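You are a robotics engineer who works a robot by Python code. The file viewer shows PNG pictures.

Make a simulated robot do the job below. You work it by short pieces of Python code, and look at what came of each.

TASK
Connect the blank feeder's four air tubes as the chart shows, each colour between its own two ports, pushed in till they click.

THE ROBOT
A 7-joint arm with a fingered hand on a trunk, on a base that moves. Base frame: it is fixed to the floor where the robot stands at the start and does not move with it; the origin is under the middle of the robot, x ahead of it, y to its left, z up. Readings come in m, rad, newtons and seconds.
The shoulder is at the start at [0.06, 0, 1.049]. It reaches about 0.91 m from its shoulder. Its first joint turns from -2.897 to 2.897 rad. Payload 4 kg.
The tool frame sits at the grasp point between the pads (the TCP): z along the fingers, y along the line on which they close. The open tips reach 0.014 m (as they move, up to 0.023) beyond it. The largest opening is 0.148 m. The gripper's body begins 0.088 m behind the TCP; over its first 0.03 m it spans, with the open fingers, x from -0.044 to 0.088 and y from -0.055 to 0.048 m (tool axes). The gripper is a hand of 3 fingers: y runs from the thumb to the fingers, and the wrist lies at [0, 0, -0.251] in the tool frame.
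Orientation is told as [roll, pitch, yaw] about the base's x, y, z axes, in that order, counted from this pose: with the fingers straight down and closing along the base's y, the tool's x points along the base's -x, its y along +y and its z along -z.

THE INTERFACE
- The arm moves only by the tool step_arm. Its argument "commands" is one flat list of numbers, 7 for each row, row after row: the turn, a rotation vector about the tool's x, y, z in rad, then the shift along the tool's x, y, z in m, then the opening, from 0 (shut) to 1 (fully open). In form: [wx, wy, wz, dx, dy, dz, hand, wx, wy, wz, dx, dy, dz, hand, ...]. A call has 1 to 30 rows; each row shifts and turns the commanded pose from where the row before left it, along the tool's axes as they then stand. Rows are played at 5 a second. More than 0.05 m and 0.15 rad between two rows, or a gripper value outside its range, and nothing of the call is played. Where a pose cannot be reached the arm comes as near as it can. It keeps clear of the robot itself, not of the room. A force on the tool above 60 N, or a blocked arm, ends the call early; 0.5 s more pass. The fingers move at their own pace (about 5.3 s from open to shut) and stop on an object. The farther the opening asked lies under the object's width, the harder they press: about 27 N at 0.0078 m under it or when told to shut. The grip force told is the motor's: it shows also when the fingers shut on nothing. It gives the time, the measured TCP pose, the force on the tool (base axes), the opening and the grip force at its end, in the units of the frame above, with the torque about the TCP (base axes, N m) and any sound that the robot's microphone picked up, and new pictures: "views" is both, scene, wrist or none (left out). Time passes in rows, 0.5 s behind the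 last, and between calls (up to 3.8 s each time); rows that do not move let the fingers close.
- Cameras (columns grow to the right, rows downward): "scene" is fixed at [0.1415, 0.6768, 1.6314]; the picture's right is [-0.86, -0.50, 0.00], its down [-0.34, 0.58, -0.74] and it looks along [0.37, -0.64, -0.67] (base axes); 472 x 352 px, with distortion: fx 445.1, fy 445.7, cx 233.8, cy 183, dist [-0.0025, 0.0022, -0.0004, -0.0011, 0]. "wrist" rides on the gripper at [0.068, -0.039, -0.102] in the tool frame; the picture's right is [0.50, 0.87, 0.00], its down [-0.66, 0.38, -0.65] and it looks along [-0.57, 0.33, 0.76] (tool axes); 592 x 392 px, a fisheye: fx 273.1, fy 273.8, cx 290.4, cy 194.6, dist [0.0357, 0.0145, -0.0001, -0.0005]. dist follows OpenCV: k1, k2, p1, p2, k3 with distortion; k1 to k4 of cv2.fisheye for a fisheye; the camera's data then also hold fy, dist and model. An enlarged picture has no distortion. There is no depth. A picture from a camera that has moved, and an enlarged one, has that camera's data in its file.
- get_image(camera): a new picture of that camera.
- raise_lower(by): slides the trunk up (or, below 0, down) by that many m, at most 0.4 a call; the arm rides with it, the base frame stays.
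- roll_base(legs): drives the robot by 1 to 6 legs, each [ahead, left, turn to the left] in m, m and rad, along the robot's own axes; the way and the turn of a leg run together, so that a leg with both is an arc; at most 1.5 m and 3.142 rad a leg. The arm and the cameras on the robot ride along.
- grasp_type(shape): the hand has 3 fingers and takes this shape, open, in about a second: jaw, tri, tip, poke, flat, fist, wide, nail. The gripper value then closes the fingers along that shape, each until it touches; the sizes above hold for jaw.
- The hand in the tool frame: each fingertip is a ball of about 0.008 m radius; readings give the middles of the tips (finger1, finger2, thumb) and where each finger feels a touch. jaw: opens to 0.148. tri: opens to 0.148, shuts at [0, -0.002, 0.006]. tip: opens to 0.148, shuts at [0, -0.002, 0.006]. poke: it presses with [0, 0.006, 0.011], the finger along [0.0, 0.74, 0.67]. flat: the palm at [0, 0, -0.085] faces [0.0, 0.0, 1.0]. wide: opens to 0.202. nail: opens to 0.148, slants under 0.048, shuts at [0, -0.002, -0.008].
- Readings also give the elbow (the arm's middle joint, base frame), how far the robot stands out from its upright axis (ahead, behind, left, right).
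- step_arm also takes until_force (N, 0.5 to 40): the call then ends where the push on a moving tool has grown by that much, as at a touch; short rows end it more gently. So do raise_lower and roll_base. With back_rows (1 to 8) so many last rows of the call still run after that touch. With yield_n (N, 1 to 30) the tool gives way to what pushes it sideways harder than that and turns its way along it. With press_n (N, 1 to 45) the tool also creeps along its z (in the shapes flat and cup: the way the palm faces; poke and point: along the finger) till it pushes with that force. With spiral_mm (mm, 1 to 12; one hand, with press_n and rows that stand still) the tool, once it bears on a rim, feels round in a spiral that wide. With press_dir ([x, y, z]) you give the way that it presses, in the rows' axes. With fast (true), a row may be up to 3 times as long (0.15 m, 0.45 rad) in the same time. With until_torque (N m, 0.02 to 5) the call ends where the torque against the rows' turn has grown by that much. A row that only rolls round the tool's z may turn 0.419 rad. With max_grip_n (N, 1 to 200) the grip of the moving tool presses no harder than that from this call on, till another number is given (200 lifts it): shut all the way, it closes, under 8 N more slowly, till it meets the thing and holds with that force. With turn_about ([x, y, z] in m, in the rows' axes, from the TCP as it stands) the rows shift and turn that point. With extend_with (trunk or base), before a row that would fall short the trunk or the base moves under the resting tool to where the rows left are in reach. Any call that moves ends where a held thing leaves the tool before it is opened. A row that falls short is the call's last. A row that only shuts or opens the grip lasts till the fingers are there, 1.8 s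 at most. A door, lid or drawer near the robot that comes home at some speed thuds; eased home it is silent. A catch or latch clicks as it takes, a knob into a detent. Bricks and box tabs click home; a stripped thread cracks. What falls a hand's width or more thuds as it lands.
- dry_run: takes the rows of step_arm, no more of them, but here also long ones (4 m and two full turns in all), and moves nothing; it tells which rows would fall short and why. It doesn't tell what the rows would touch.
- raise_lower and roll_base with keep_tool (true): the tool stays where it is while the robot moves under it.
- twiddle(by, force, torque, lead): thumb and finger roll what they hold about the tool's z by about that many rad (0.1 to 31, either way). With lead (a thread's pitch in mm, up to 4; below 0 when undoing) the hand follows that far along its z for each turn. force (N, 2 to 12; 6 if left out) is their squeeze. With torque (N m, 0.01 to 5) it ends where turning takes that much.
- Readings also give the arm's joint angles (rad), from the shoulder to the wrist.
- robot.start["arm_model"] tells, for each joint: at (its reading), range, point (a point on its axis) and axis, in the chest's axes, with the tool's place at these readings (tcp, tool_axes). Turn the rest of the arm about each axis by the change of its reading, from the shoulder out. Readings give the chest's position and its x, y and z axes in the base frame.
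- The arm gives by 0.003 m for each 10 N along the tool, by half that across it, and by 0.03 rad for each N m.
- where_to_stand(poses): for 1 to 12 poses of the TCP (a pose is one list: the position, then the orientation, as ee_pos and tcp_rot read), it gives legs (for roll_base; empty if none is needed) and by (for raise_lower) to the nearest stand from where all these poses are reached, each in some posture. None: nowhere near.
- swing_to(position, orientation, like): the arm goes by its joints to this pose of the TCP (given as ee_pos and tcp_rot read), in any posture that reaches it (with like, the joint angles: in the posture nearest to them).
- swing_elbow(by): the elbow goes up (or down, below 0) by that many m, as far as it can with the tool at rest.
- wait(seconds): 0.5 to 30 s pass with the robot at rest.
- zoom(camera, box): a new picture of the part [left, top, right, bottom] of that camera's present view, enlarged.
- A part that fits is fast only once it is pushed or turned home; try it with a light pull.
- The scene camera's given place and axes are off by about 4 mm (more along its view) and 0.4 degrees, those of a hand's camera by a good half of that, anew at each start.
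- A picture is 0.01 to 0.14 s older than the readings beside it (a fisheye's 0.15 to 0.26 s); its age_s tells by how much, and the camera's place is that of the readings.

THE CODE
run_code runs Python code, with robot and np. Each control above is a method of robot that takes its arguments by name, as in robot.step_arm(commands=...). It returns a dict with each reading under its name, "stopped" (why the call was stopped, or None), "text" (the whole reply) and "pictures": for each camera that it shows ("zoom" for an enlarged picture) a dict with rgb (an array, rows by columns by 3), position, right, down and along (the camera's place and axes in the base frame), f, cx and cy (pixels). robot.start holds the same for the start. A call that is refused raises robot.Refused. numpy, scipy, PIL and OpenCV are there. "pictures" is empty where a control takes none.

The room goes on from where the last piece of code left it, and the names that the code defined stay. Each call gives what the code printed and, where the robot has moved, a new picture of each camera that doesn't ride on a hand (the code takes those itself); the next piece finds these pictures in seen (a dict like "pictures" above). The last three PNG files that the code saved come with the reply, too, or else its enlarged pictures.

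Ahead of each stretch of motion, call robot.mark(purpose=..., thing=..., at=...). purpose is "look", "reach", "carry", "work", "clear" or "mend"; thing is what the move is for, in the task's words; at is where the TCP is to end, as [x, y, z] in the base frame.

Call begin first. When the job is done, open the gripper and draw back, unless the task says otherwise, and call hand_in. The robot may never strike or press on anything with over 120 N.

Request:
begin()

```text
The code runs in /workdir/runs/start0.
t: 0.0
ee_pos: [0.2453, -0.2322, 1.1349]
tcp_rot: [-0.002, 0.0, 0.001]
wrist_force: [0.9, -0.8, -0.4]
moment: [0.0, 0.01, -0.01]
grip_width: 0.148
finger_force: 0.1
shape: jaw
fingertips: [[0.071, 0.0413, 0.0058], [-0.0711, 0.0415, 0.0065], [0.0001, -0.0815, 0.0057]]
joint angles: [0.086, -0.257, -0.648, 1.874, -0.155, 1.473, -2.274]
elbow: [0.001, -0.0131, 1.3803]
trunk travel left (down, up): [-0.484, 0.106]
robot x, y, heading: [0.0031, -0.0014, -0.006]
stands out: [0.328, 0.285, 0.32, 0.323]
chest position: [0.0004, 0.0005, 1.0485]
chest axes: [[1.0, 0.0, 0.0], [0.0, 1.0, 0.0], [0.0, 0.0, 1.0]]
at 0 s; pictures: scene
```

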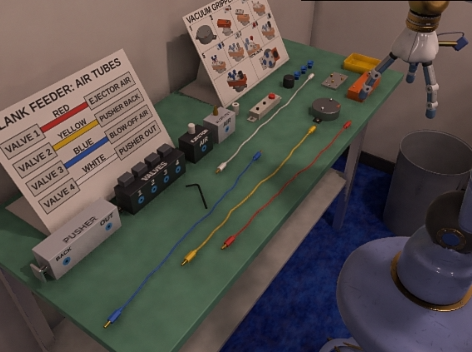

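```python
import cv2, os
from PIL import Image
print({k:v for k,v in robot.start.items() if k!='pictures'})
p=robot.start['pictures']['scene']; print({k:v for k,v in p.items() if k!='rgb'})
Z={}
for n,b in dict(a=[0,40,170,240],b=[20,150,200,290],c=[150,80,290,190]).items():
    r=robot.zoom(camera='scene',box=b); Z[n]=r['pictures']['zoom']
    print(r['text']); print({k:v for k,v in Z[n].items() if k!='rgb'},Z[n]['rgb'].shape)
    Image.fromarray(Z[n]['rgb']).save(f'z{n}.png')
```

```text
{'stopped': None, 'text': 't: 0.0\nee_pos: [0.2453, -0.2322, 1.1349]\ntcp_rot: [-0.002, 0.0, 0.001]\nwrist_force: [0.9, -0.8, -0.4]\nmoment: [0.0, 0.01, -0.01]\ngrip_width: 0.148\nfinger_force: 0.1\nshape: jaw\nfingertips: [[0.071, 0.0413, 0.0058], [-0.0711, 0.0415, 0.0065], [0.0001, -0.0815, 0.0057]]\njoint angles: [0.086, -0.257, -0.648, 1.874, -0.155, 1.473, -2.274]\nelbow: [0.001, -0.0131, 1.3803]\ntrunk travel left (down, up): [-0.484, 0.106]\nrobot x, y, heading: [0.0031, -0.0014, -0.006]\nstands out: [0.328, 0.285, 0.32, 0.323]\nchest position: [0.0004, 0.0005, 1.0485]\nchest axes: [[1.0, 0.0, 0.0], [0.0, 1.0, 0.0], [0.0, 0.0, 1.0]]', 't': 0.0, 'ee_pos': [0.2453, -0.2322, 1.1349], 'tcp_rot': [-0.002, 0.0, 0.001], 'wrist_force': [0.9, -0.8, -0.4], 'moment': [0.0, 0.01, -0.01], 'grip_width': 0.148, 'finger_force': 0.1, 'shape': 'jaw', 'fingertips': [[0.071, 0.0413, 0.0058], [-0.0711, 0.0415, 0.0065], [0.0001, -0.0815, 0.0057]], 'joint angles': [0.086, -0.257, -0.648, 1.874, -0.155, 1.473, -2.274], 'elbow': [0.001, -0.0131, 1.3803], 'trunk travel left (down, up)': [-0.484, 0.106], 'robot x, y, heading': [0.0031, -0.0014, -0.006], 'stands out': [0.328, 0.285, 0.32, 0.323], 'chest position': [0.0004, 0.0005, 1.0485], 'chest axes': [[1.0, 0.0, 0.0], [0.0, 1.0, 0.0], [0.0, 0.0, 1.0]],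 'arm_model': {'at': [0.08639, -0.25639, -0.64822, 1.87536, -0.15446, 1.47358, -2.27434], 'range': [[-2.86234, 2.86234], [-1.46608, 2.05949], [-2.56563, 2.56563], [0.03491, 2.56563], [-2.86234, 2.86234], [-2.00713, 2.00713], [-3.00197, 3.00197]], 'point': [[0.06, 0.0, -0.1617], [0.06, 0.0, 0.0002], [0.0345, 0.0022, 0.0979], [0.0011, -0.0171, 0.3332], [0.0787, -0.0902, 0.359], [0.2456, -0.2318, 0.3377], [0.2456, -0.2318, 0.2677]], 'axis': [[0.0, 0.0, -1.0], [0.0862, 0.9963, 0.0], [-0.2527, 0.0219, 0.9673], [0.6506, 0.7438, 0.1531], [0.7589, -0.6439, -0.0972], [0.6469, 0.7626, 0.0], [0.0, 0.0, -1.0]], 'slides': [False, False, False, False, False, False, False], 'tcp': [0.2456, -0.2318, 0.087], 'tool_axes': [[-1.0, -0.0001, 0.0], [-0.0001, 1.0, 0.0], [0.0, 0.0, -1.0]]}}
{'position': array([0.1415, 0.6768, 1.6314]), 'right': array([-0.8648, -0.5022,  0.    ]), 'down': array([-0.3384,  0.5828, -0.7388]), 'along': array([ 0.371 , -0.6389, -0.674 ]), 'f': 445.1, 'cx': 233.8, 'cy': 183.0, 'fy': 445.7, 'dist': array([-0.0025,  0.0022, -0.0004, -0.0011,  0.    ]), 'model': 'radial', 'age_s': 0.022}
1.76 times; it has an f, cx and cy of its own
{'position': array([0.1415, 0.6768, 1.6314]), 'right': array([-0.8648, -0.5022,  0.    ]), 'down': array([-0.3384,  0.5828, -0.7388]), 'along': array([ 0.371 , -0.6389, -0.674 ]), 'f': 782.1, 'cx': 432.0, 'cy': 250.7, 'age_s': 0.022} (351, 472, 3)
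2.51 times; it has an f, cx and cy of its own
{'position': array([0.1415, 0.6768, 1.6314]), 'right': array([-0.8648, -0.5022,  0.    ]), 'down': array([-0.3384,  0.5828, -0.7388]), 'along': array([ 0.371 , -0.6389, -0.674 ]), 'f': 1116.7, 'cx': 546.2, 'cy': 82.7, 'age_s': 0.022} (351, 472, 3)
3.19 times; it has an f, cx and cy of its own
{'position': array([0.1415, 0.6768, 1.6314]), 'right': array([-0.8648, -0.5022,  0.    ]), 'down': array([-0.3384,  0.5828, -0.7388]), 'along': array([ 0.371 , -0.6389, -0.674 ]), 'f': 1421.7, 'cx': 279.8, 'cy': 328.4, 'age_s': 0.022} (351, 472, 3)
at 0 s; pictures: za.png, zb.png, zc.png
```

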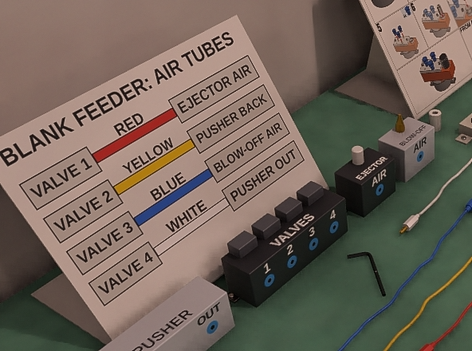

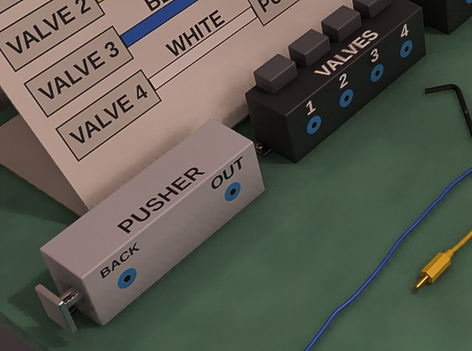

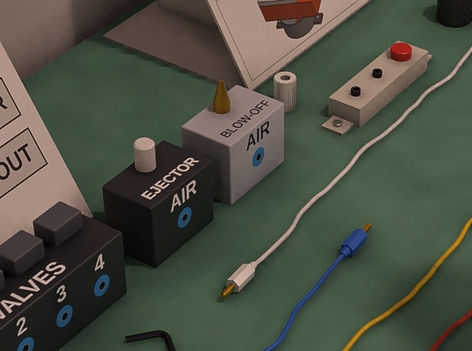

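```python
def zoom(cam,b):
    r=robot.zoom(camera=cam,box=[float(x) for x in b]); return r['pictures']['zoom']
def zc(cam,u,v,w=78):
    h=w*352/472 if cam=='scene' else w*392/592
    return zoom(cam,[u-w/2,v-h/2,u+w/2,v+h/2])
def mosaic(ims,name,cols=2,s=1):
    ims=[cv2.resize(i,None,fx=s,fy=s,interpolation=cv2.INTER_CUBIC) if s!=1 else i for i in ims]
    h=max(i.shape[0] for i in ims); w=max(i.shape[1] for i in ims)
    rows=(len(ims)+cols-1)//cols
    M=np.zeros((rows*h,cols*w,3),np.uint8)
    for k,i in enumerate(ims):
        M[(k//cols)*h:(k//cols)*h+i.shape[0],(k%cols)*w:(k%cols)*w+i.shape[1]]=i
    Image.fromarray(M).save(name)
ends=dict(b1=(114,317),y1=(189,257),r1=(228,242),w1=(222,167),b2=(257,156),y2=(312,130),r2=(347,125),w2=(311,77))
for n,(u,v) in ends.items(): Z[n]=zc('scene',u,v,60)
mosaic([Z[n]['rgb'] for n in ['b1','y1','r1','w1']],'m1.png')
mosaic([Z[n]['rgb'] for n in ['b2','y2','r2','w2']],'m2.png')
for n in ends: print(n,Z[n]['f'],Z[n]['cx'],Z[n]['cy'],Z[n]['rgb'].shape)
# whole view at 3x
tiles=[]
for j in range(3):
    for i in range(3):
        tiles.append(zoom('scene',[i*472/3,j*352/3,(i+1)*472/3,(j+1)*352/3]))
mosaic([t['rgb'] for t in tiles],'m3.png',3)
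print([(t['f'],t['cx'],t['cy'],t['rgb'].shape) for t in tiles])
```

```text
b1 3486.9 1173.8 -873.5 (351, 472, 3)
y1 3486.9 586.7 -403.6 (351, 472, 3)
r1 3486.9 281.1 -286.5 (351, 472, 3)
w1 3486.9 328.3 300.6 (351, 472, 3)
b2 3486.9 54.0 386.5 (351, 472, 3)
y2 3486.9 -377.2 590.2 (351, 472, 3)
r2 3486.9 -651.9 629.3 (351, 472, 3)
w2 3486.9 -369.4 1004.8 (351, 472, 3)
[(1332.9, 699.8, 546.8, (351, 472, 3)), (1332.0, 229.0, 546.8, (351, 472, 3)), (1330.9, -242.1, 546.4, (351, 472, 3)), (1332.0, 699.7, 196.0, (351, 472, 3)), (1331.0, 229.0, 196.2, (351, 472, 3)), (1330.1, -241.8, 196.0, (351, 472, 3)), (1332.0, 699.7, -154.5, (351, 472, 3)), (1330.1, 229.0, -154.3, (351, 472, 3)), (1328.2, -241.4, -154.3, (351, 472, 3))]
at 0 s; pictures: m1.png, m2.png, m3.png
```

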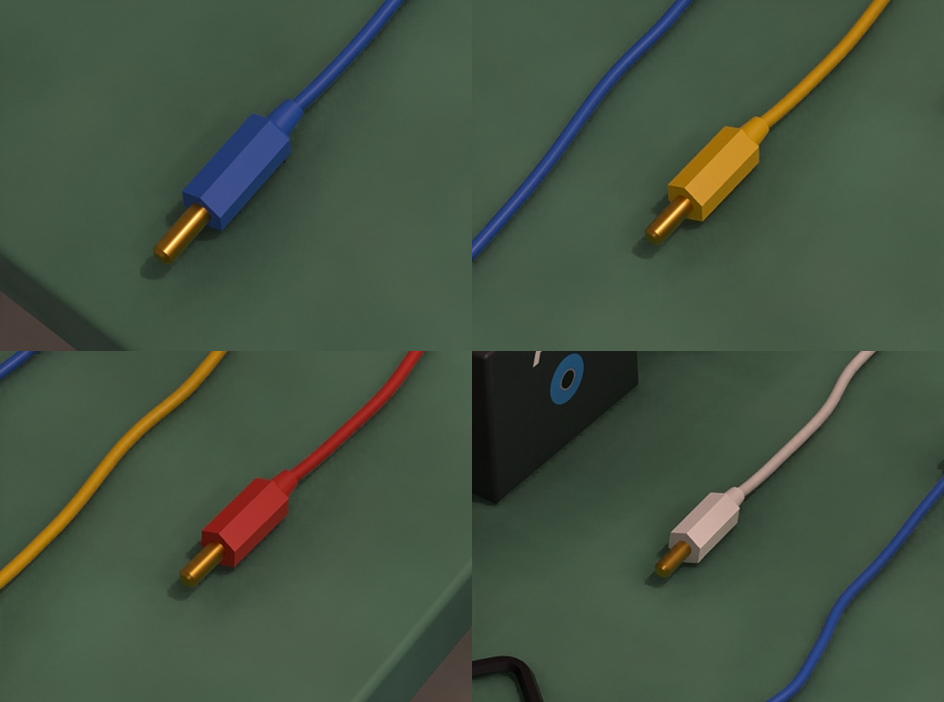

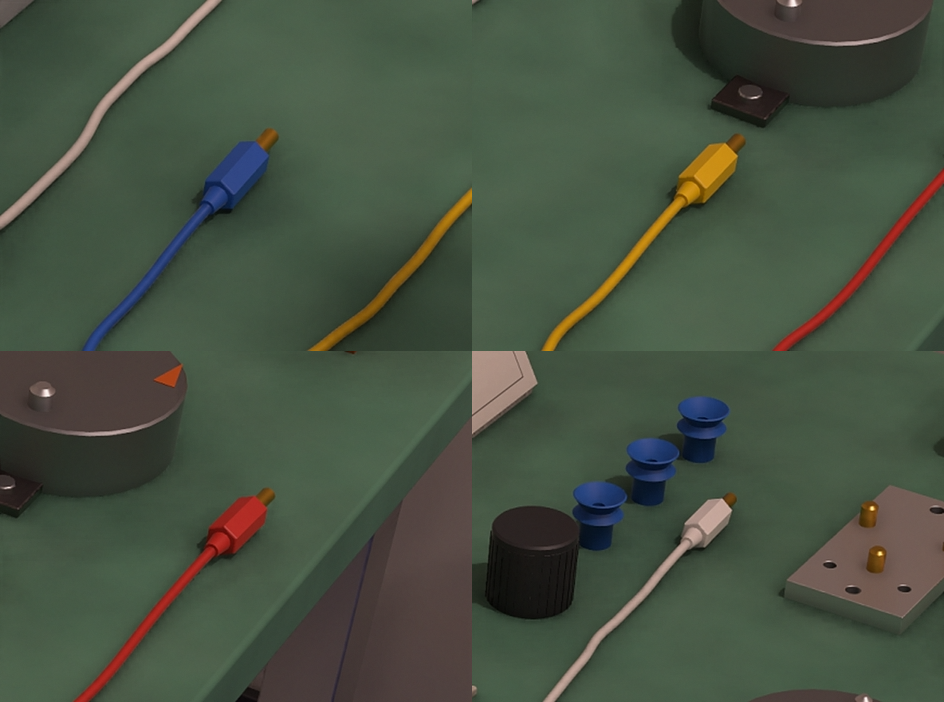

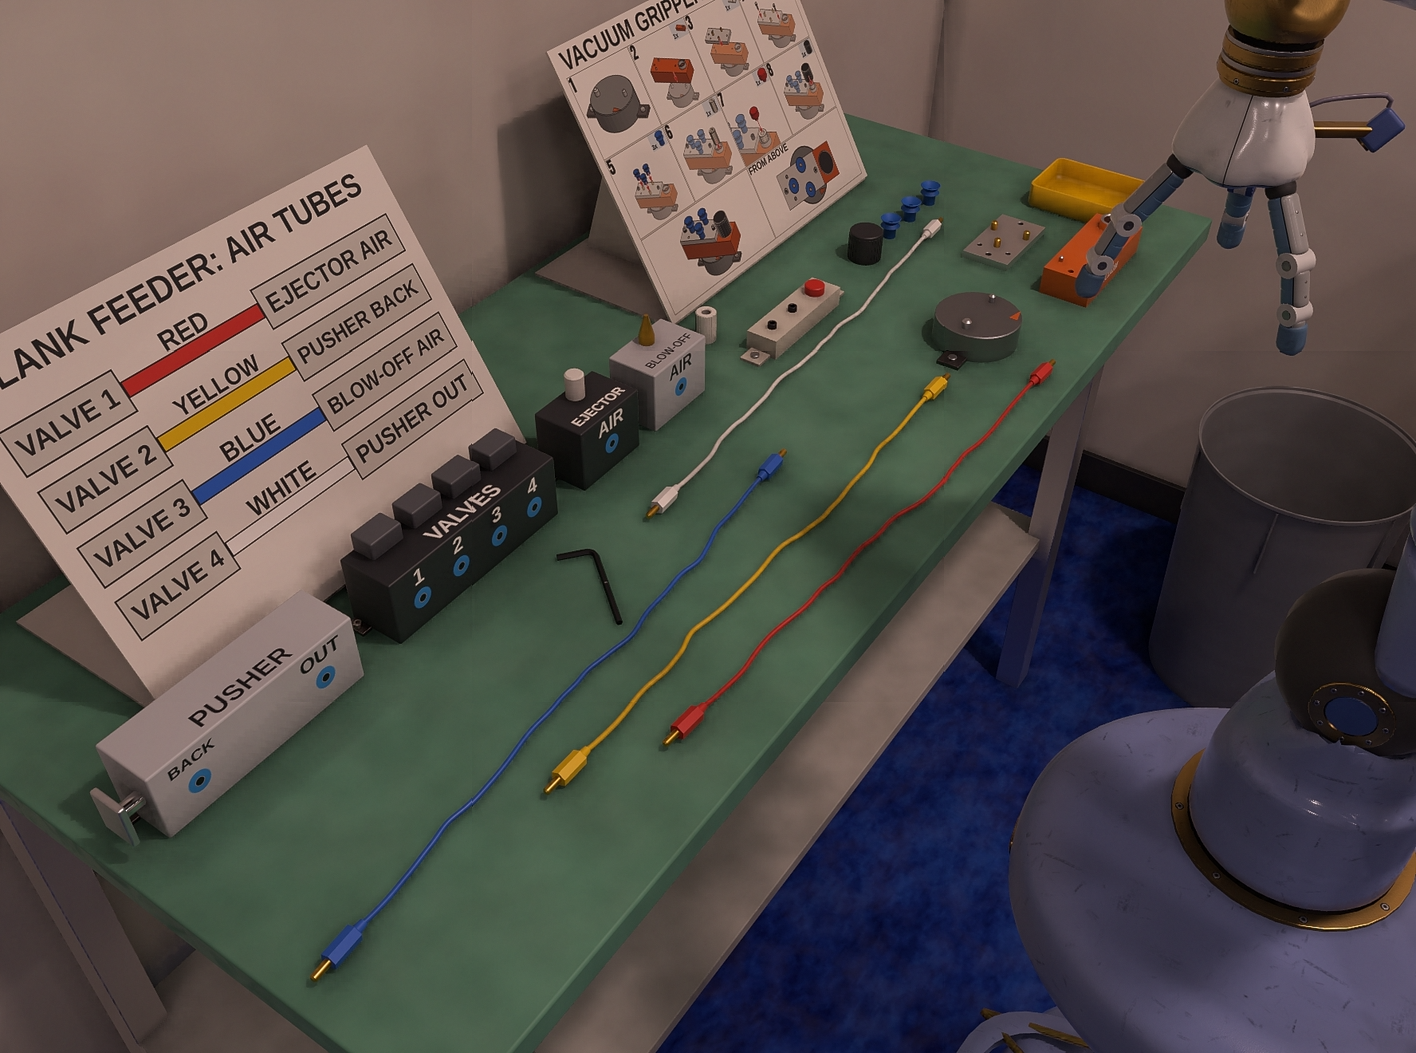

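```python
r=robot.get_image(camera='wrist'); W0=r['pictures']['wrist']; print({k:v for k,v in W0.items() if k!='rgb'})
mosaic([W0['rgb']],'w0.png',1,2)
```

```text
{'position': array([ 0.1783, -0.2726,  1.2375]), 'right': array([-5.002e-01,  8.659e-01,  7.000e-04]), 'down': array([0.6556, 0.3783, 0.6535]), 'along': array([ 0.5656,  0.3274, -0.7568]), 'f': 273.1, 'cx': 290.4, 'cy': 194.6, 'fy': 273.8, 'dist': array([ 0.0357,  0.0145, -0.0001, -0.0005]), 'model': 'fisheye', 'age_s': 0.237}
at 0 s; pictures: w0.png
```

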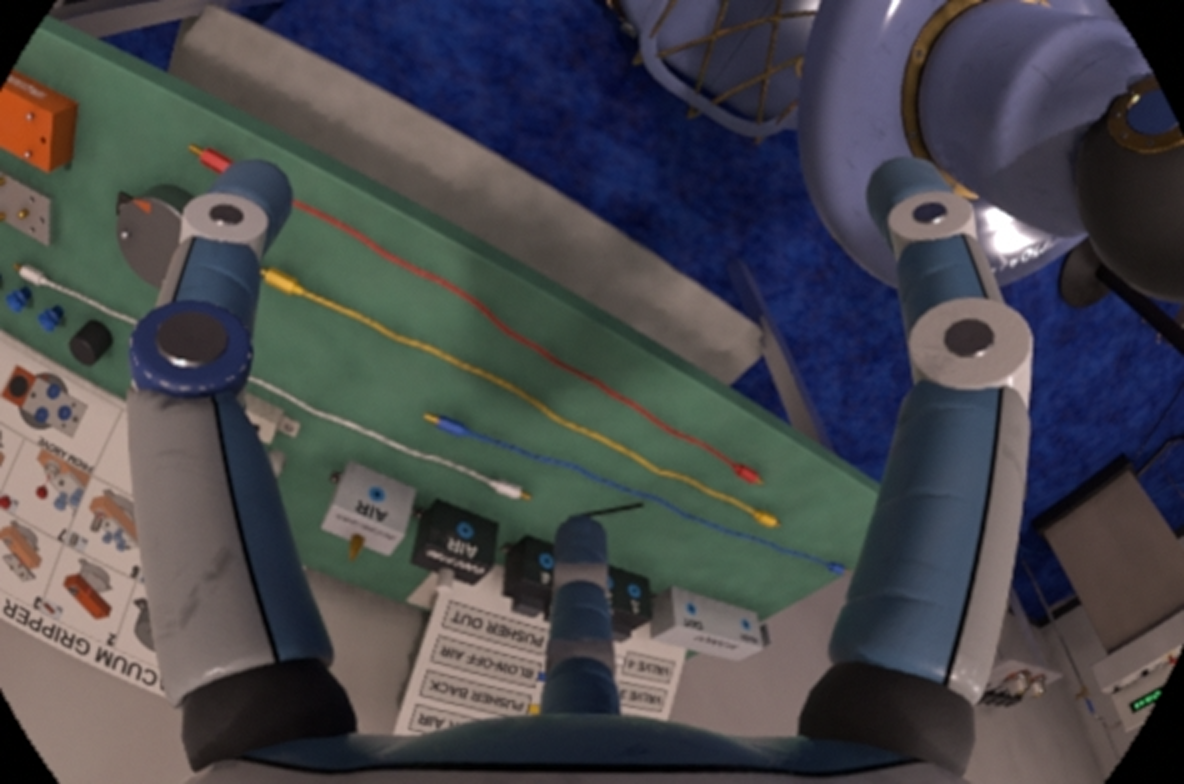

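```python
def ray(p,u,v):
    fy=p.get('fy',p['f'])
    x=(u-p['cx'])/p['f']; y=(v-p['cy'])/fy
    if p.get('model')=='fisheye':
        K=np.array([[p['f'],0,p['cx']],[0,fy,p['cy']],[0,0,1.]])
        x,y=cv2.fisheye.undistortPoints(np.array([[[u,v]]],float),K,np.array(p['dist'],float))[0,0]
    elif p.get('model')=='radial':
        K=np.array([[p['f'],0,p['cx']],[0,fy,p['cy']],[0,0,1.]])
        x,y=cv2.undistortPoints(np.array([[[u,v]]],float),K,np.array(p['dist'],float))[0,0]
    d=x*np.array(p['right'])+y*np.array(p['down'])+np.array(p['along'])
    return np.array(p['position'],float),d/np.linalg.norm(d)
def proj(p,X):
    d=np.array(X,float)-p['position']; c=np.array([d@p['right'],d@p['down'],d@p['along']])
    fy=p.get('fy',p['f']); K=np.array([[p['f'],0,p['cx']],[0,fy,p['cy']],[0,0,1.]])
    if p.get('model')=='fisheye':
        return cv2.fisheye.projectPoints(c.reshape(1,1,3),np.zeros(3),np.zeros(3),K,np.array(p['dist'],float))[0].ravel()
    if p.get('model')=='radial':
        return cv2.projectPoints(c.reshape(1,1,3),np.zeros(3),np.zeros(3),K,np.array(p['dist'],float))[0].ravel()
    return np.array([p['cx']+p['f']*c[0]/c[2],p['cy']+fy*c[1]/c[2]])
def tri(rays):
    A=np.zeros((3,3));b=np.zeros(3)
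    for o,d in rays:
        M=np.eye(3)-np.outer(d,d);A+=M;b+=M@o
    X=np.linalg.solve(A,b)
    return X,[np.linalg.norm(np.cross(X-o,d)) for o,d in rays]
def onz(p,u,v,z):
    o,d=ray(p,u,v); return o+d*(z-o[2])/d[2]
np.set_printoptions(precision=4,suppress=True,linewidth=160)
WZ={}
for n,(u,v) in dict(r2=(105,80),b2=(222,212),w1=(255,245),r1=(378,248),ej=(210,258),pu=(350,305)).items():
    WZ[n]=zc('wrist',u,v,98); print(n,{k:v for k,v in WZ[n].items() if k!='rgb'},WZ[n]['rgb'].shape)
mosaic([WZ[n]['rgb'] for n in WZ],'m1.png')
for n,(u,v) in dict(pb=(66,260),po=(108,225),v12=(147,193),v34=(172,173),ej=(204,147),bo=(227,128)).items():
    Z[n]=zc('scene',u,v,60)
mosaic([Z[n]['rgb'] for n in ['pb','po','v12','v34','ej','bo']],'m2.png')
```

```text
r2 {'position': array([ 0.1783, -0.2726,  1.2375]), 'right': array([-0.5002,  0.8659,  0.0007]), 'down': array([0.6556, 0.3783, 0.6535]), 'along': array([ 0.5656,  0.3274, -0.7568]), 'f': 874.8, 'cx': 1077.8, 'cy': 779.0, 'age_s': 0.237} (592, 592, 3)
b2 {'position': array([ 0.1783, -0.2726,  1.2375]), 'right': array([-0.5002,  0.8659,  0.0007]), 'down': array([0.6556, 0.3783, 0.6535]), 'along': array([ 0.5656,  0.3274, -0.7568]), 'f': 1524.4, 'cx': 700.3, 'cy': 191.8, 'age_s': 0.237} (592, 592, 3)
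w1 {'position': array([ 0.1783, -0.2726,  1.2375]), 'right': array([-0.5002,  0.8659,  0.0007]), 'down': array([0.6556, 0.3783, 0.6535]), 'along': array([ 0.5656,  0.3274, -0.7568]), 'f': 1564.3, 'cx': 511.5, 'cy': -6.2, 'age_s': 0.237} (592, 592, 3)
r1 {'position': array([ 0.1783, -0.2726,  1.2375]), 'right': array([-0.5002,  0.8659,  0.0007]), 'down': array([0.6556, 0.3783, 0.6535]), 'along': array([ 0.5656,  0.3274, -0.7568]), 'f': 1423.7, 'cx': -202.8, 'cy': -8.2, 'age_s': 0.237} (592, 592, 3)
ej {'position': array([ 0.1783, -0.2726,  1.2375]), 'right': array([-0.5002,  0.8659,  0.0007]), 'down': array([0.6556, 0.3783, 0.6535]), 'along': array([ 0.5656,  0.3274, -0.7568]), 'f': 1434.5, 'cx': 757.9, 'cy': -65.8, 'age_s': 0.237} (592, 592, 3)
pu {'position': array([ 0.1783, -0.2726,  1.2375]), 'right': array([-0.5002,  0.8659,  0.0007]), 'down': array([0.6556, 0.3783, 0.6535]), 'along': array([ 0.5656,  0.3274, -0.7568]), 'f': 1422.1, 'cx': -56.6, 'cy': -336.9, 'age_s': 0.237} (592, 592, 3)
at 0 s; pictures: m1.png, m2.png
```

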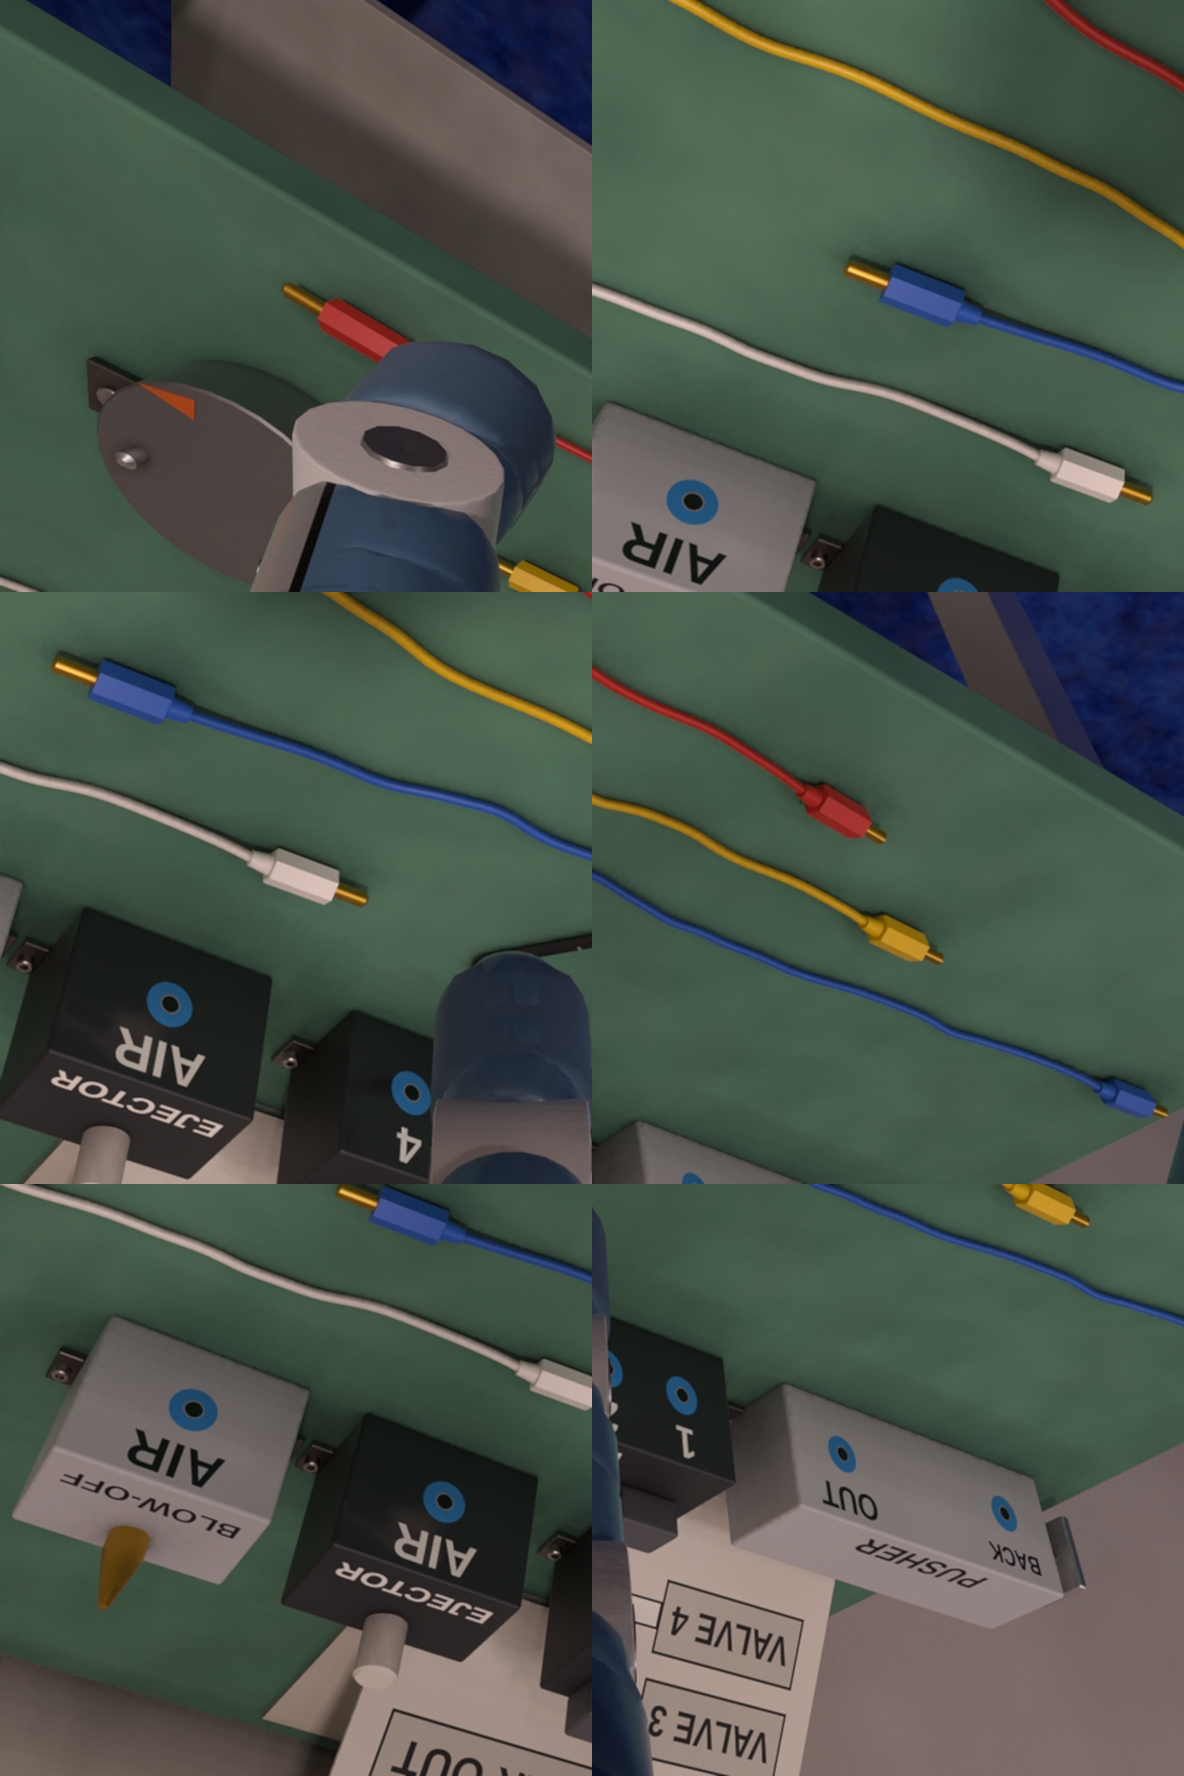

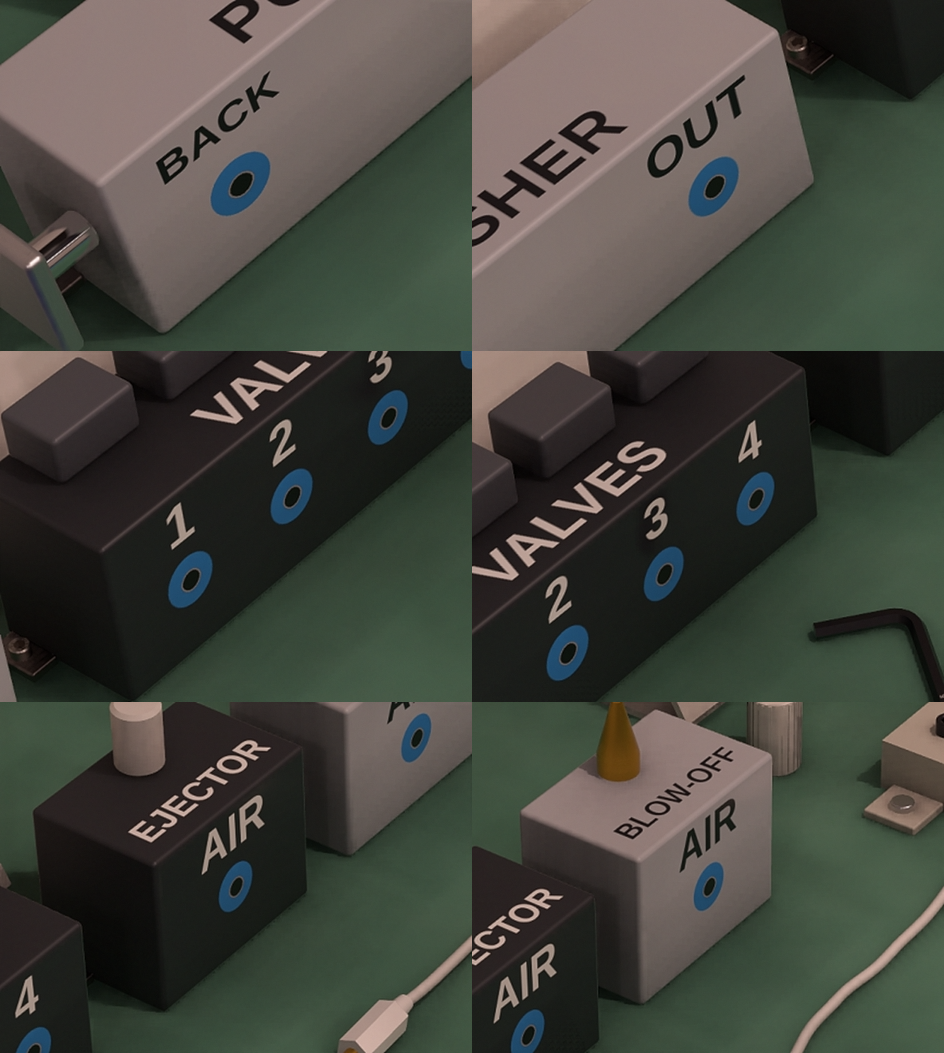

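```python
def rings(p,minA=150):
    im=p['rgb'].astype(int); R,G,B=im[...,0],im[...,1],im[...,2]
    m=((B-R>35)&(G-R>20)&(B-G>12)).astype(np.uint8)
    cs,h=cv2.findContours(m,cv2.RETR_CCOMP,cv2.CHAIN_APPROX_NONE)
    out=[]
    for i,c in enumerate(cs):
        if h[0][i][3]==-1 and cv2.contourArea(c)>minA and len(c)>10:
            e=cv2.fitEllipse(c); ch=[cs[j] for j in range(len(cs)) if h[0][j][3]==i and len(cs[j])>10]
            if ch:
                ei=cv2.fitEllipse(max(ch,key=len)); out.append((np.array(e[0]),np.array(e[1]),np.array(ei[0]),np.array(ei[1]),c[:,0,:]))
    return out
def ring_near(p,uv):
    rs=rings(p); return min(rs,key=lambda r:np.linalg.norm(r[0]-uv))
Sobs=dict(pb=('pb',(240,184)),po=('po',(241,186)),v1=('v12',(190,228)),v2=('v12',(291,145)),v3=('v34',(191,222)),v4=('v34',(283,147)),ej=('ej',(235,185)),bo=('bo',(236,185)))
Wobs=dict(pb=('pu',(412,329)),po=('pu',(250,269)),v1=('pu',(90,211)),v4=('w1',(411,501)),ej=('ej',(444,317)),bo=('ej',(193,225)))
SR={};WR={}
for n,(k,uv) in Sobs.items():
    r=ring_near(Z[k],uv); SR[n]=ray(Z[k],*r[0]); 
    if n in Wobs:
        k2,uv2=Wobs[n]; r2=ring_near(WZ[k2],uv2); WR[n]=ray(WZ[k2],*r2[0])
        X,e=tri([SR[n],WR[n]]); d=(X-Z[k]['position'])@Z[k]['along']
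        print(n,X,np.round(e,4),r[0],r2[0],'dia',r[1]*d/Z[k]['f'],r[3]*d/Z[k]['f'])
pairs=dict(b2tip=(('b2',272,133),('b2',255,265)),w1tip=(('w1',190,220),('w1',367,309)),r1tip=(('r1',187,228),('r1',293,247)),y1tip=(('y1',181,238),('r1',350,368)),b1tip=(('b1',162,255),('r1',575,521)),r2tip=(('r2',270,142),('r2',283,287)),
 pu_c1=(('pb',163,333),('pu',440,293)),pu_c2=(('po',342,182),('pu',193,200)),ej_c1=(('ej',163,310),('ej',538,293)),ej_c2=(('ej',307,190),('ej',367,229)),bo_c1=(('bo',170,302),('ej',310,205)),bo_c2=(('bo',300,192),('ej',114,131)),v_c1=(('v12',134,349),('pu',131,174)),v_c2=(('v34',345,164),('w1',354,418)),
 pu_t1=(('pb',103,184),('pu',472,412)),pu_t2=(('po',306,33),('pu',208,322)),bo_t1=(('bo',167,158),('ej',271,331)),bo_t2=(('bo',298,55),('ej',48,264)),v_t1=(('v12',103,200),('pu',143,297)))
for n,(a,b) in pairs.items():
    X,e=tri([ray(Z[a[0]],*a[1:]),ray(WZ[b[0]],*b[1:])]); print(n,X,np.round(e,4))
```

```text
pb [0.7367 0.3511 0.8814] [0.0008 0.0008] [239.9845 183.2324] [411.7393 329.3105] dia [0.0114 0.0198] [0.0055 0.0094]
po [0.7281 0.2318 0.8801] [0.0012 0.0012] [241.0683 186.1373] [249.7054 270.0067] dia [0.0109 0.0189] [0.0053 0.0091]
v1 [0.7206 0.1259 0.8788] [0.0015 0.0015] [189.7767 228.0158] [ 89.2592 211.1169] dia [0.0107 0.019 ] [0.0052 0.0088]
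v4 [ 0.7107 -0.0124  0.8771] [0.0019 0.0019] [282.9355 147.087 ] [410.6977 500.7127] dia [0.01   0.0188] [0.005  0.0089]
ej [ 0.703  -0.1242  0.8755] [0.0024 0.0024] [235.0125 183.9677] [443.61   317.5451] dia [0.0093 0.0189] [0.0047 0.0089]
bo [ 0.6951 -0.2353  0.8742] [0.0027 0.0027] [236.0799 184.0365] [192.6303 225.5914] dia [0.0085 0.0185] [0.0044 0.009 ]
b2tip [ 0.5735 -0.2228  0.8497] [0.0015 0.0015]
w1tip [ 0.6328 -0.0739  0.8533] [0.0018 0.0018]
r1tip [0.4821 0.143  0.8562] [0.0003 0.0003]
y1tip [0.5328 0.2245 0.8574] [0.0001 0.0001]
b1tip [0.5735 0.4198 0.86  ] [0.0008 0.0008]
r2tip [ 0.4066 -0.5094  0.8393] [0.002 0.002]
pu_c1 [0.7401 0.3852 0.852 ] [0.0003 0.0003]
pu_c2 [0.7258 0.1981 0.8511] [0.0013 0.0013]
ej_c1 [ 0.7071 -0.0819  0.8459] [0.002 0.002]
ej_c2 [ 0.7005 -0.1659  0.8458] [0.0026 0.0026]
bo_c1 [ 0.6984 -0.1928  0.8452] [0.0021 0.0021]
bo_c2 [ 0.6918 -0.2774  0.8452] [0.0024 0.0024]
v_c1 [0.7229 0.1558 0.85  ] [0.0007 0.0007]
v_c2 [ 0.709  -0.0424  0.8478] [0.0018 0.0018]
pu_t1 [0.7385 0.3843 0.9176] [0.0012 0.0012]
pu_t2 [0.726  0.1975 0.915 ] [0.002 0.002]
bo_t1 [ 0.6982 -0.1936  0.9089] [0.0016 0.0016]
bo_t2 [ 0.694  -0.2789  0.9081] [0.0041 0.0041]
v_t1 [0.7229 0.1554 0.9142] [0.0013 0.0013]
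at 0 s; pictures: none, as the robot has not moved
```

```python
from scipy.spatial.transform import Rotation as Rot, Slerp
from scipy.optimize import least_squares
R0=np.diag([-1.,1,-1])
def Rof(rpy): return Rot.from_euler('xyz',rpy).as_matrix()@R0
def rpyof(R): return Rot.from_matrix(R@R0).as_euler('xyz')
def camR(p):
    M=np.array([p['right'],p['down'],p['along']]).T; U,_,Vt=np.linalg.svd(M); return U@Vt
def nrm(p,u,v):
    o,d=ray(p,u,v); c=np.linalg.solve(np.array([p['right'],p['down'],p['along']]).T,d); return c/np.linalg.norm(c)
VIEWS={'S':(np.array(Z['a']['position']),camR(Z['a'])),'W0':(np.array(W0['position']),camR(W0))}
OBS=[] # view, landmark, unit dir in the camera, sigma(rad)
for n,(k,uv) in Sobs.items(): OBS.append(('S',n,nrm(Z[k],*ring_near(Z[k],uv)[0]),0.0002))
for n,(k,uv) in Wobs.items(): OBS.append(('W0',n,nrm(WZ[k],*ring_near(WZ[k],uv)[0]),0.0004))
for n,(a,b) in pairs.items():
    OBS.append(('S',n,nrm(Z[a[0]],*a[1:]),0.0009)); OBS.append(('W0',n,nrm(WZ[b[0]],*b[1:]),0.0018))
PORTS=['pb','po','v1','v2','v3','v4','ej','bo']
def BA(verbose=True):
    global CAL,LM
    names=sorted({o[1] for o in OBS}); wv=[v for v in VIEWS if v!='S']
    X0=[]
    for n in names:
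        rs=[(VIEWS[o[0]][0],VIEWS[o[0]][1]@o[2]) for o in OBS if o[1]==n]
        X0.append(tri(rs)[0] if len(rs)>1 else rs[0][0]+rs[0][1]*(0.878-rs[0][0][2])/rs[0][1][2])
    def unpack(x):
        c=dict(S=x[:6],M=x[6:12],zt=x[12],zp=x[13],zc=x[14],ztop=x[15],line=x[16:18])
        for i,v in enumerate(wv): c[v]=x[18+6*i:24+6*i]
        L=dict(zip(names,x[18+6*len(wv):].reshape(-1,3))); return c,L
    def res(x):
        c,L=unpack(x); r=[c['S'][:3]/[.003,.003,.006],c['S'][3:]/.005,c['M'][:3]/.002,c['M'][3:]/.003]
        P={}
        for v in VIEWS:
            o,R=VIEWS[v]; d=c['S'] if v=='S' else c['M']+c[v]
            P[v]=(o+R@d[:3],R@Rot.from_rotvec(d[3:]).as_matrix())
            if v!='S': r+= [c[v][:3]/.0005,c[v][3:]/.0015]
        for v,n,u,s in OBS:
            o,R=P[v]; d=R.T@(L[n]-o); r.append((d/np.linalg.norm(d)-u)/s)
        for n in names:
            if n in PORTS: r.append([(L[n][2]-c['zp'])/.0001,(L[n][0]-c['line'][0]-c['line'][1]*L[n][1])/.0002])
            elif n.endswith('tip'): r.append([(L[n][2]-c['zc'])/.0005])
            elif '_c' in n: r.append([(L[n][2]-c['zt'])/.0005])
            elif '_t' in n: r.append([(L[n][2]-c['ztop'])/.0005])
        r.append(EXTRA(c,L,P))
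        return np.concatenate([np.ravel(a) for a in r])
    x0=np.r_[np.zeros(12),.85,.88,.857,.915,.712,.07,np.zeros(6*len(wv)),np.ravel(X0)]
    s=least_squares(res,x0,x_scale=0.001,loss='soft_l1',f_scale=2); CAL,LM=unpack(s.x)
    sd=np.sqrt(np.diag(np.linalg.pinv(s.jac.T@s.jac)))
    if verbose:
        print('cost',s.cost,len(s.fun)-len(x0)); 
        for k in CAL: print(k,CAL[k])
        print('sd',sd[:18])
        for n in PORTS: print(n,LM[n])
EXTRA=lambda c,L,P:[]
BA()
def fix(p,view=None):
    q=dict(p); R=camR(p); sc=np.linalg.norm(np.array(p['position'])-VIEWS['S'][0])<1e-3
    d=CAL['S'] if sc else CAL['M']+(CAL[view] if view in CAL else 0)
    q['position']=np.array(p['position'])+R@d[:3]; R=R@Rot.from_rotvec(d[3:]).as_matrix()
    q['right'],q['down'],q['along']=R.T; return q
def topview(tiles,z,name,x0=0.3,x1=0.85,y0=-0.8,y1=0.5,res=0.001):
    xs=np.arange(x1,x0,-res); ys=np.arange(y1,y0,-res)
    X,Y=np.meshgrid(xs,ys,indexing='ij'); P=np.stack([X,Y,np.full_like(X,z)],-1)
    out=np.zeros(X.shape+(3,),np.uint8)
    for t in tiles:
        q=fix(t); d=P-q['position']; w=d@q['along']; u=(q['cx']+q['f']*(d@q['right'])/w).astype(np.float32); v=(q['cy']+q['f']*(d@q['down'])/w).astype(np.float32)
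        m=(u>-1)&(u<t['rgb'].shape[1])&(v>-1)&(v<t['rgb'].shape[0])
        out[m]=cv2.remap(t['rgb'],u,v,cv2.INTER_LINEAR,borderMode=cv2.BORDER_REPLICATE)[m]
    out=np.clip(out*1.4,0,255).astype(np.uint8); g=out.copy()
    for x in np.arange(np.ceil(x0*10)/10,x1,.1):
        i=int(round((x1-x)/res)); cv2.line(g,(0,i),(out.shape[1],i),(255,255,255),1); cv2.putText(out,f'{x:.1f}',(2,i-2),0,.45,(255,255,0),1)
    for y in np.arange(np.ceil(y0*10)/10,y1,.1):
        j=int(round((y1-y)/res)); cv2.line(g,(j,0),(j,out.shape[0]),(255,255,255),1); cv2.putText(out,f'{y:.1f}',(j+2,12),0,.45,(255,255,0),1)
    out=cv2.addWeighted(out,.8,g,.2,0)
    Image.fromarray(out).save(name)
topview(tiles,CAL['zt']+.003,'top.png',x0=0.25)
```

```text
cost 6.83745345708465 104
S [ 0.0019 -0.001  -0.0053  0.005   0.0036 -0.0028]
M [-0.0001  0.0002  0.0011  0.0013 -0.0026 -0.0002]
zt 0.8523063971430298
zp 0.8812143551828096
zc 0.8588850276512836
ztop 0.915914072293441
line [0.7081 0.0804]
W0 [-0.      0.      0.0001  0.0003 -0.0006 -0.0001]
sd [0.0029 0.0028 0.006  0.0026 0.0027 0.0032 0.002  0.0019 0.002  0.0026 0.0025 0.0023 0.0036 0.0034 0.0034 0.0033 0.0039 0.0031]
pb [0.7359 0.3454 0.8812]
po [0.7263 0.2258 0.8812]
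v1 [0.7178 0.1199 0.8812]
v2 [0.7141 0.074  0.8812]
v3 [0.7104 0.0282 0.8812]
v4 [ 0.7067 -0.0179  0.8812]
ej [ 0.6978 -0.1287  0.8812]
bo [ 0.689  -0.2385  0.8812]
at 0 s; pictures: top.png
```

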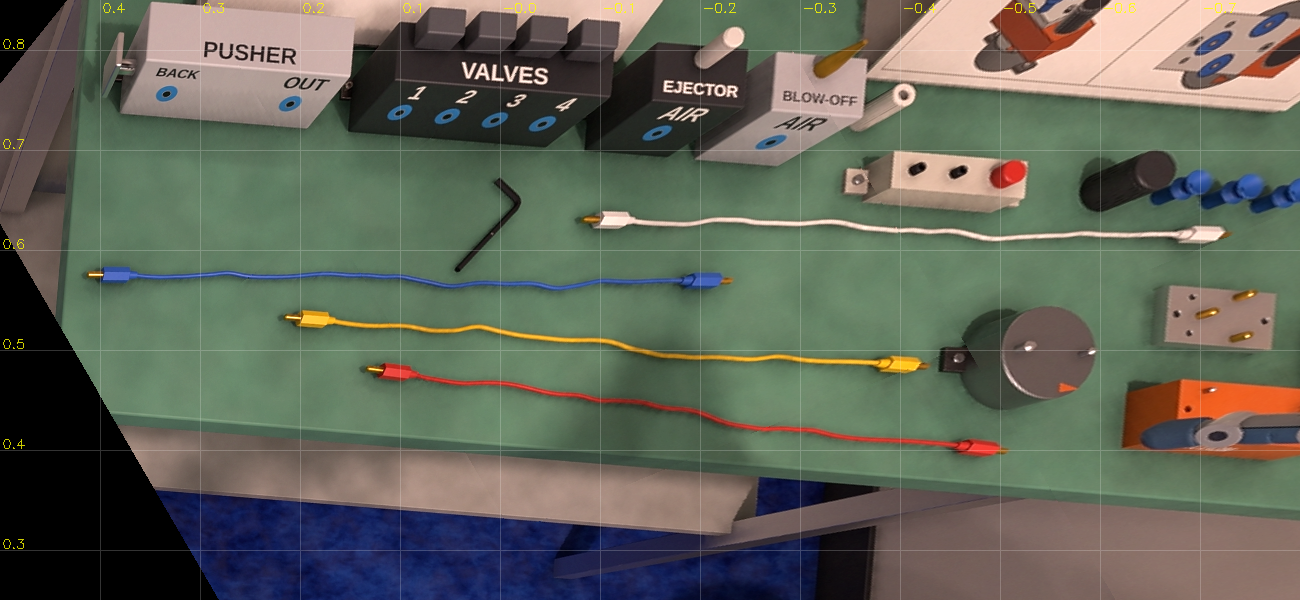

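```python
d=np.radians
poses=[[0.700,0.350,0.89,0,0,d(-75)],[0.700,0.350,0.98,0,0,d(-75)],[0.575,0.38,0.87,0,0,d(20)],[0.575,0.38,0.98,0,0,d(20)],[0.655,-0.235,0.89,0,0,d(-75)],[0.63,-0.35,0.87,0,0,d(-164)],[0.42,-0.42,0.87,0,0,d(-164)],[0.48,0.1,0.87,0,0,d(15)]]
print(robot.where_to_stand(poses=poses)['text'])
for p in poses: print(p[:3],robot.where_to_stand(poses=[p])['text'])
a=zoom('scene',[236,176,472,352]); b=zoom('wrist',[280,0,592,200])
mosaic([a['rgb'],b['rgb']],'m1.png',2,1.3)
S0=robot.start['pictures']['scene']
for z in [0.1,0.2,0.3,0.5,0.6,0.7,0.8]:
    print(z,onz(fix(S0),337,288,z),onz(fix(S0),352,253,z),onz(fix(W0),400,65,z),onz(fix(W0),420,120,z),'|',onz(fix(S0),322,345,z),onz(fix(W0),345,52,z),onz(fix(W0),380,68,z))
```

```text
legs: [[0.225, 0.075, 0.0]]
by: -0.1
[0.7, 0.35, 0.89] legs: [[0.15, 0.15, 0.0]]
by: 0.1
[0.7, 0.35, 0.98] legs: [[0.225, 0.075, 0.0]]
by: 0.1
[0.575, 0.38, 0.87] legs: [[0.15, 0.0, 0.0]]
by: 0.0
[0.575, 0.38, 0.98] legs: [[0.075, 0.15, 0.0]]
by: 0.0
[0.655, -0.235, 0.89] legs: [[0.15, 0.0, 0.0]]
by: 0.0
[0.63, -0.35, 0.87] legs: [[0.15, -0.075, 0.0]]
by: 0.0
[0.42, -0.42, 0.87] legs: [[0.075, 0.0, 0.0]]
by: 0.0
[0.48, 0.1, 0.87] legs: []
by: 0.0
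0.1 [ 0.2997 -0.4559  0.1   ] [ 0.3068 -0.6622  0.1   ] [0.168  0.2564 0.1   ] [0.3101 0.5177 0.1   ] | [ 0.2599 -0.1923  0.1   ] [0.2589 0.027  0.1   ] [0.2308 0.1914 0.1   ]
0.2 [ 0.2892 -0.382   0.2   ] [ 0.2958 -0.5749  0.2   ] [0.169  0.2099 0.2   ] [0.2986 0.4482 0.2   ] | [ 0.252  -0.1355  0.2   ] [0.2519 0.0006 0.2   ] [0.2262 0.1506 0.2   ]
0.3 [ 0.2787 -0.3081  0.3   ] [ 0.2849 -0.4876  0.3   ] [0.17   0.1633 0.3   ] [0.287  0.3788 0.3   ] | [ 0.2441 -0.0788  0.3   ] [ 0.2449 -0.0257  0.3   ] [0.2217 0.1098 0.3   ]
0.5 [ 0.2577 -0.1604  0.5   ] [ 0.2629 -0.313   0.5   ] [0.1719 0.0703 0.5   ] [0.264  0.2398 0.5   ] | [0.2282 0.0346 0.5   ] [ 0.2308 -0.0783  0.5   ] [0.2126 0.0282 0.5   ]
0.6 [ 0.2471 -0.0865  0.6   ] [ 0.2519 -0.2257  0.6   ] [0.1729 0.0238 0.6   ] [0.2525 0.1703 0.6   ] | [0.2203 0.0913 0.6   ] [ 0.2238 -0.1046  0.6   ] [ 0.208  -0.0126  0.6   ]
0.7 [ 0.2366 -0.0126  0.7   ] [ 0.241  -0.1384  0.7   ] [ 0.1739 -0.0227  0.7   ] [0.2409 0.1008 0.7   ] | [0.2124 0.148  0.7   ] [ 0.2168 -0.131   0.7   ] [ 0.2035 -0.0533  0.7   ]
0.8 [0.2261 0.0612 0.8   ] [ 0.23   -0.0511  0.8   ] [ 0.1748 -0.0692  0.8   ] [0.2294 0.0313 0.8   ] | [0.2045 0.2047 0.8   ] [ 0.2098 -0.1573  0.8   ] [ 0.1989 -0.0941  0.8   ]
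at 0 s; pictures: scene, m1.png
```

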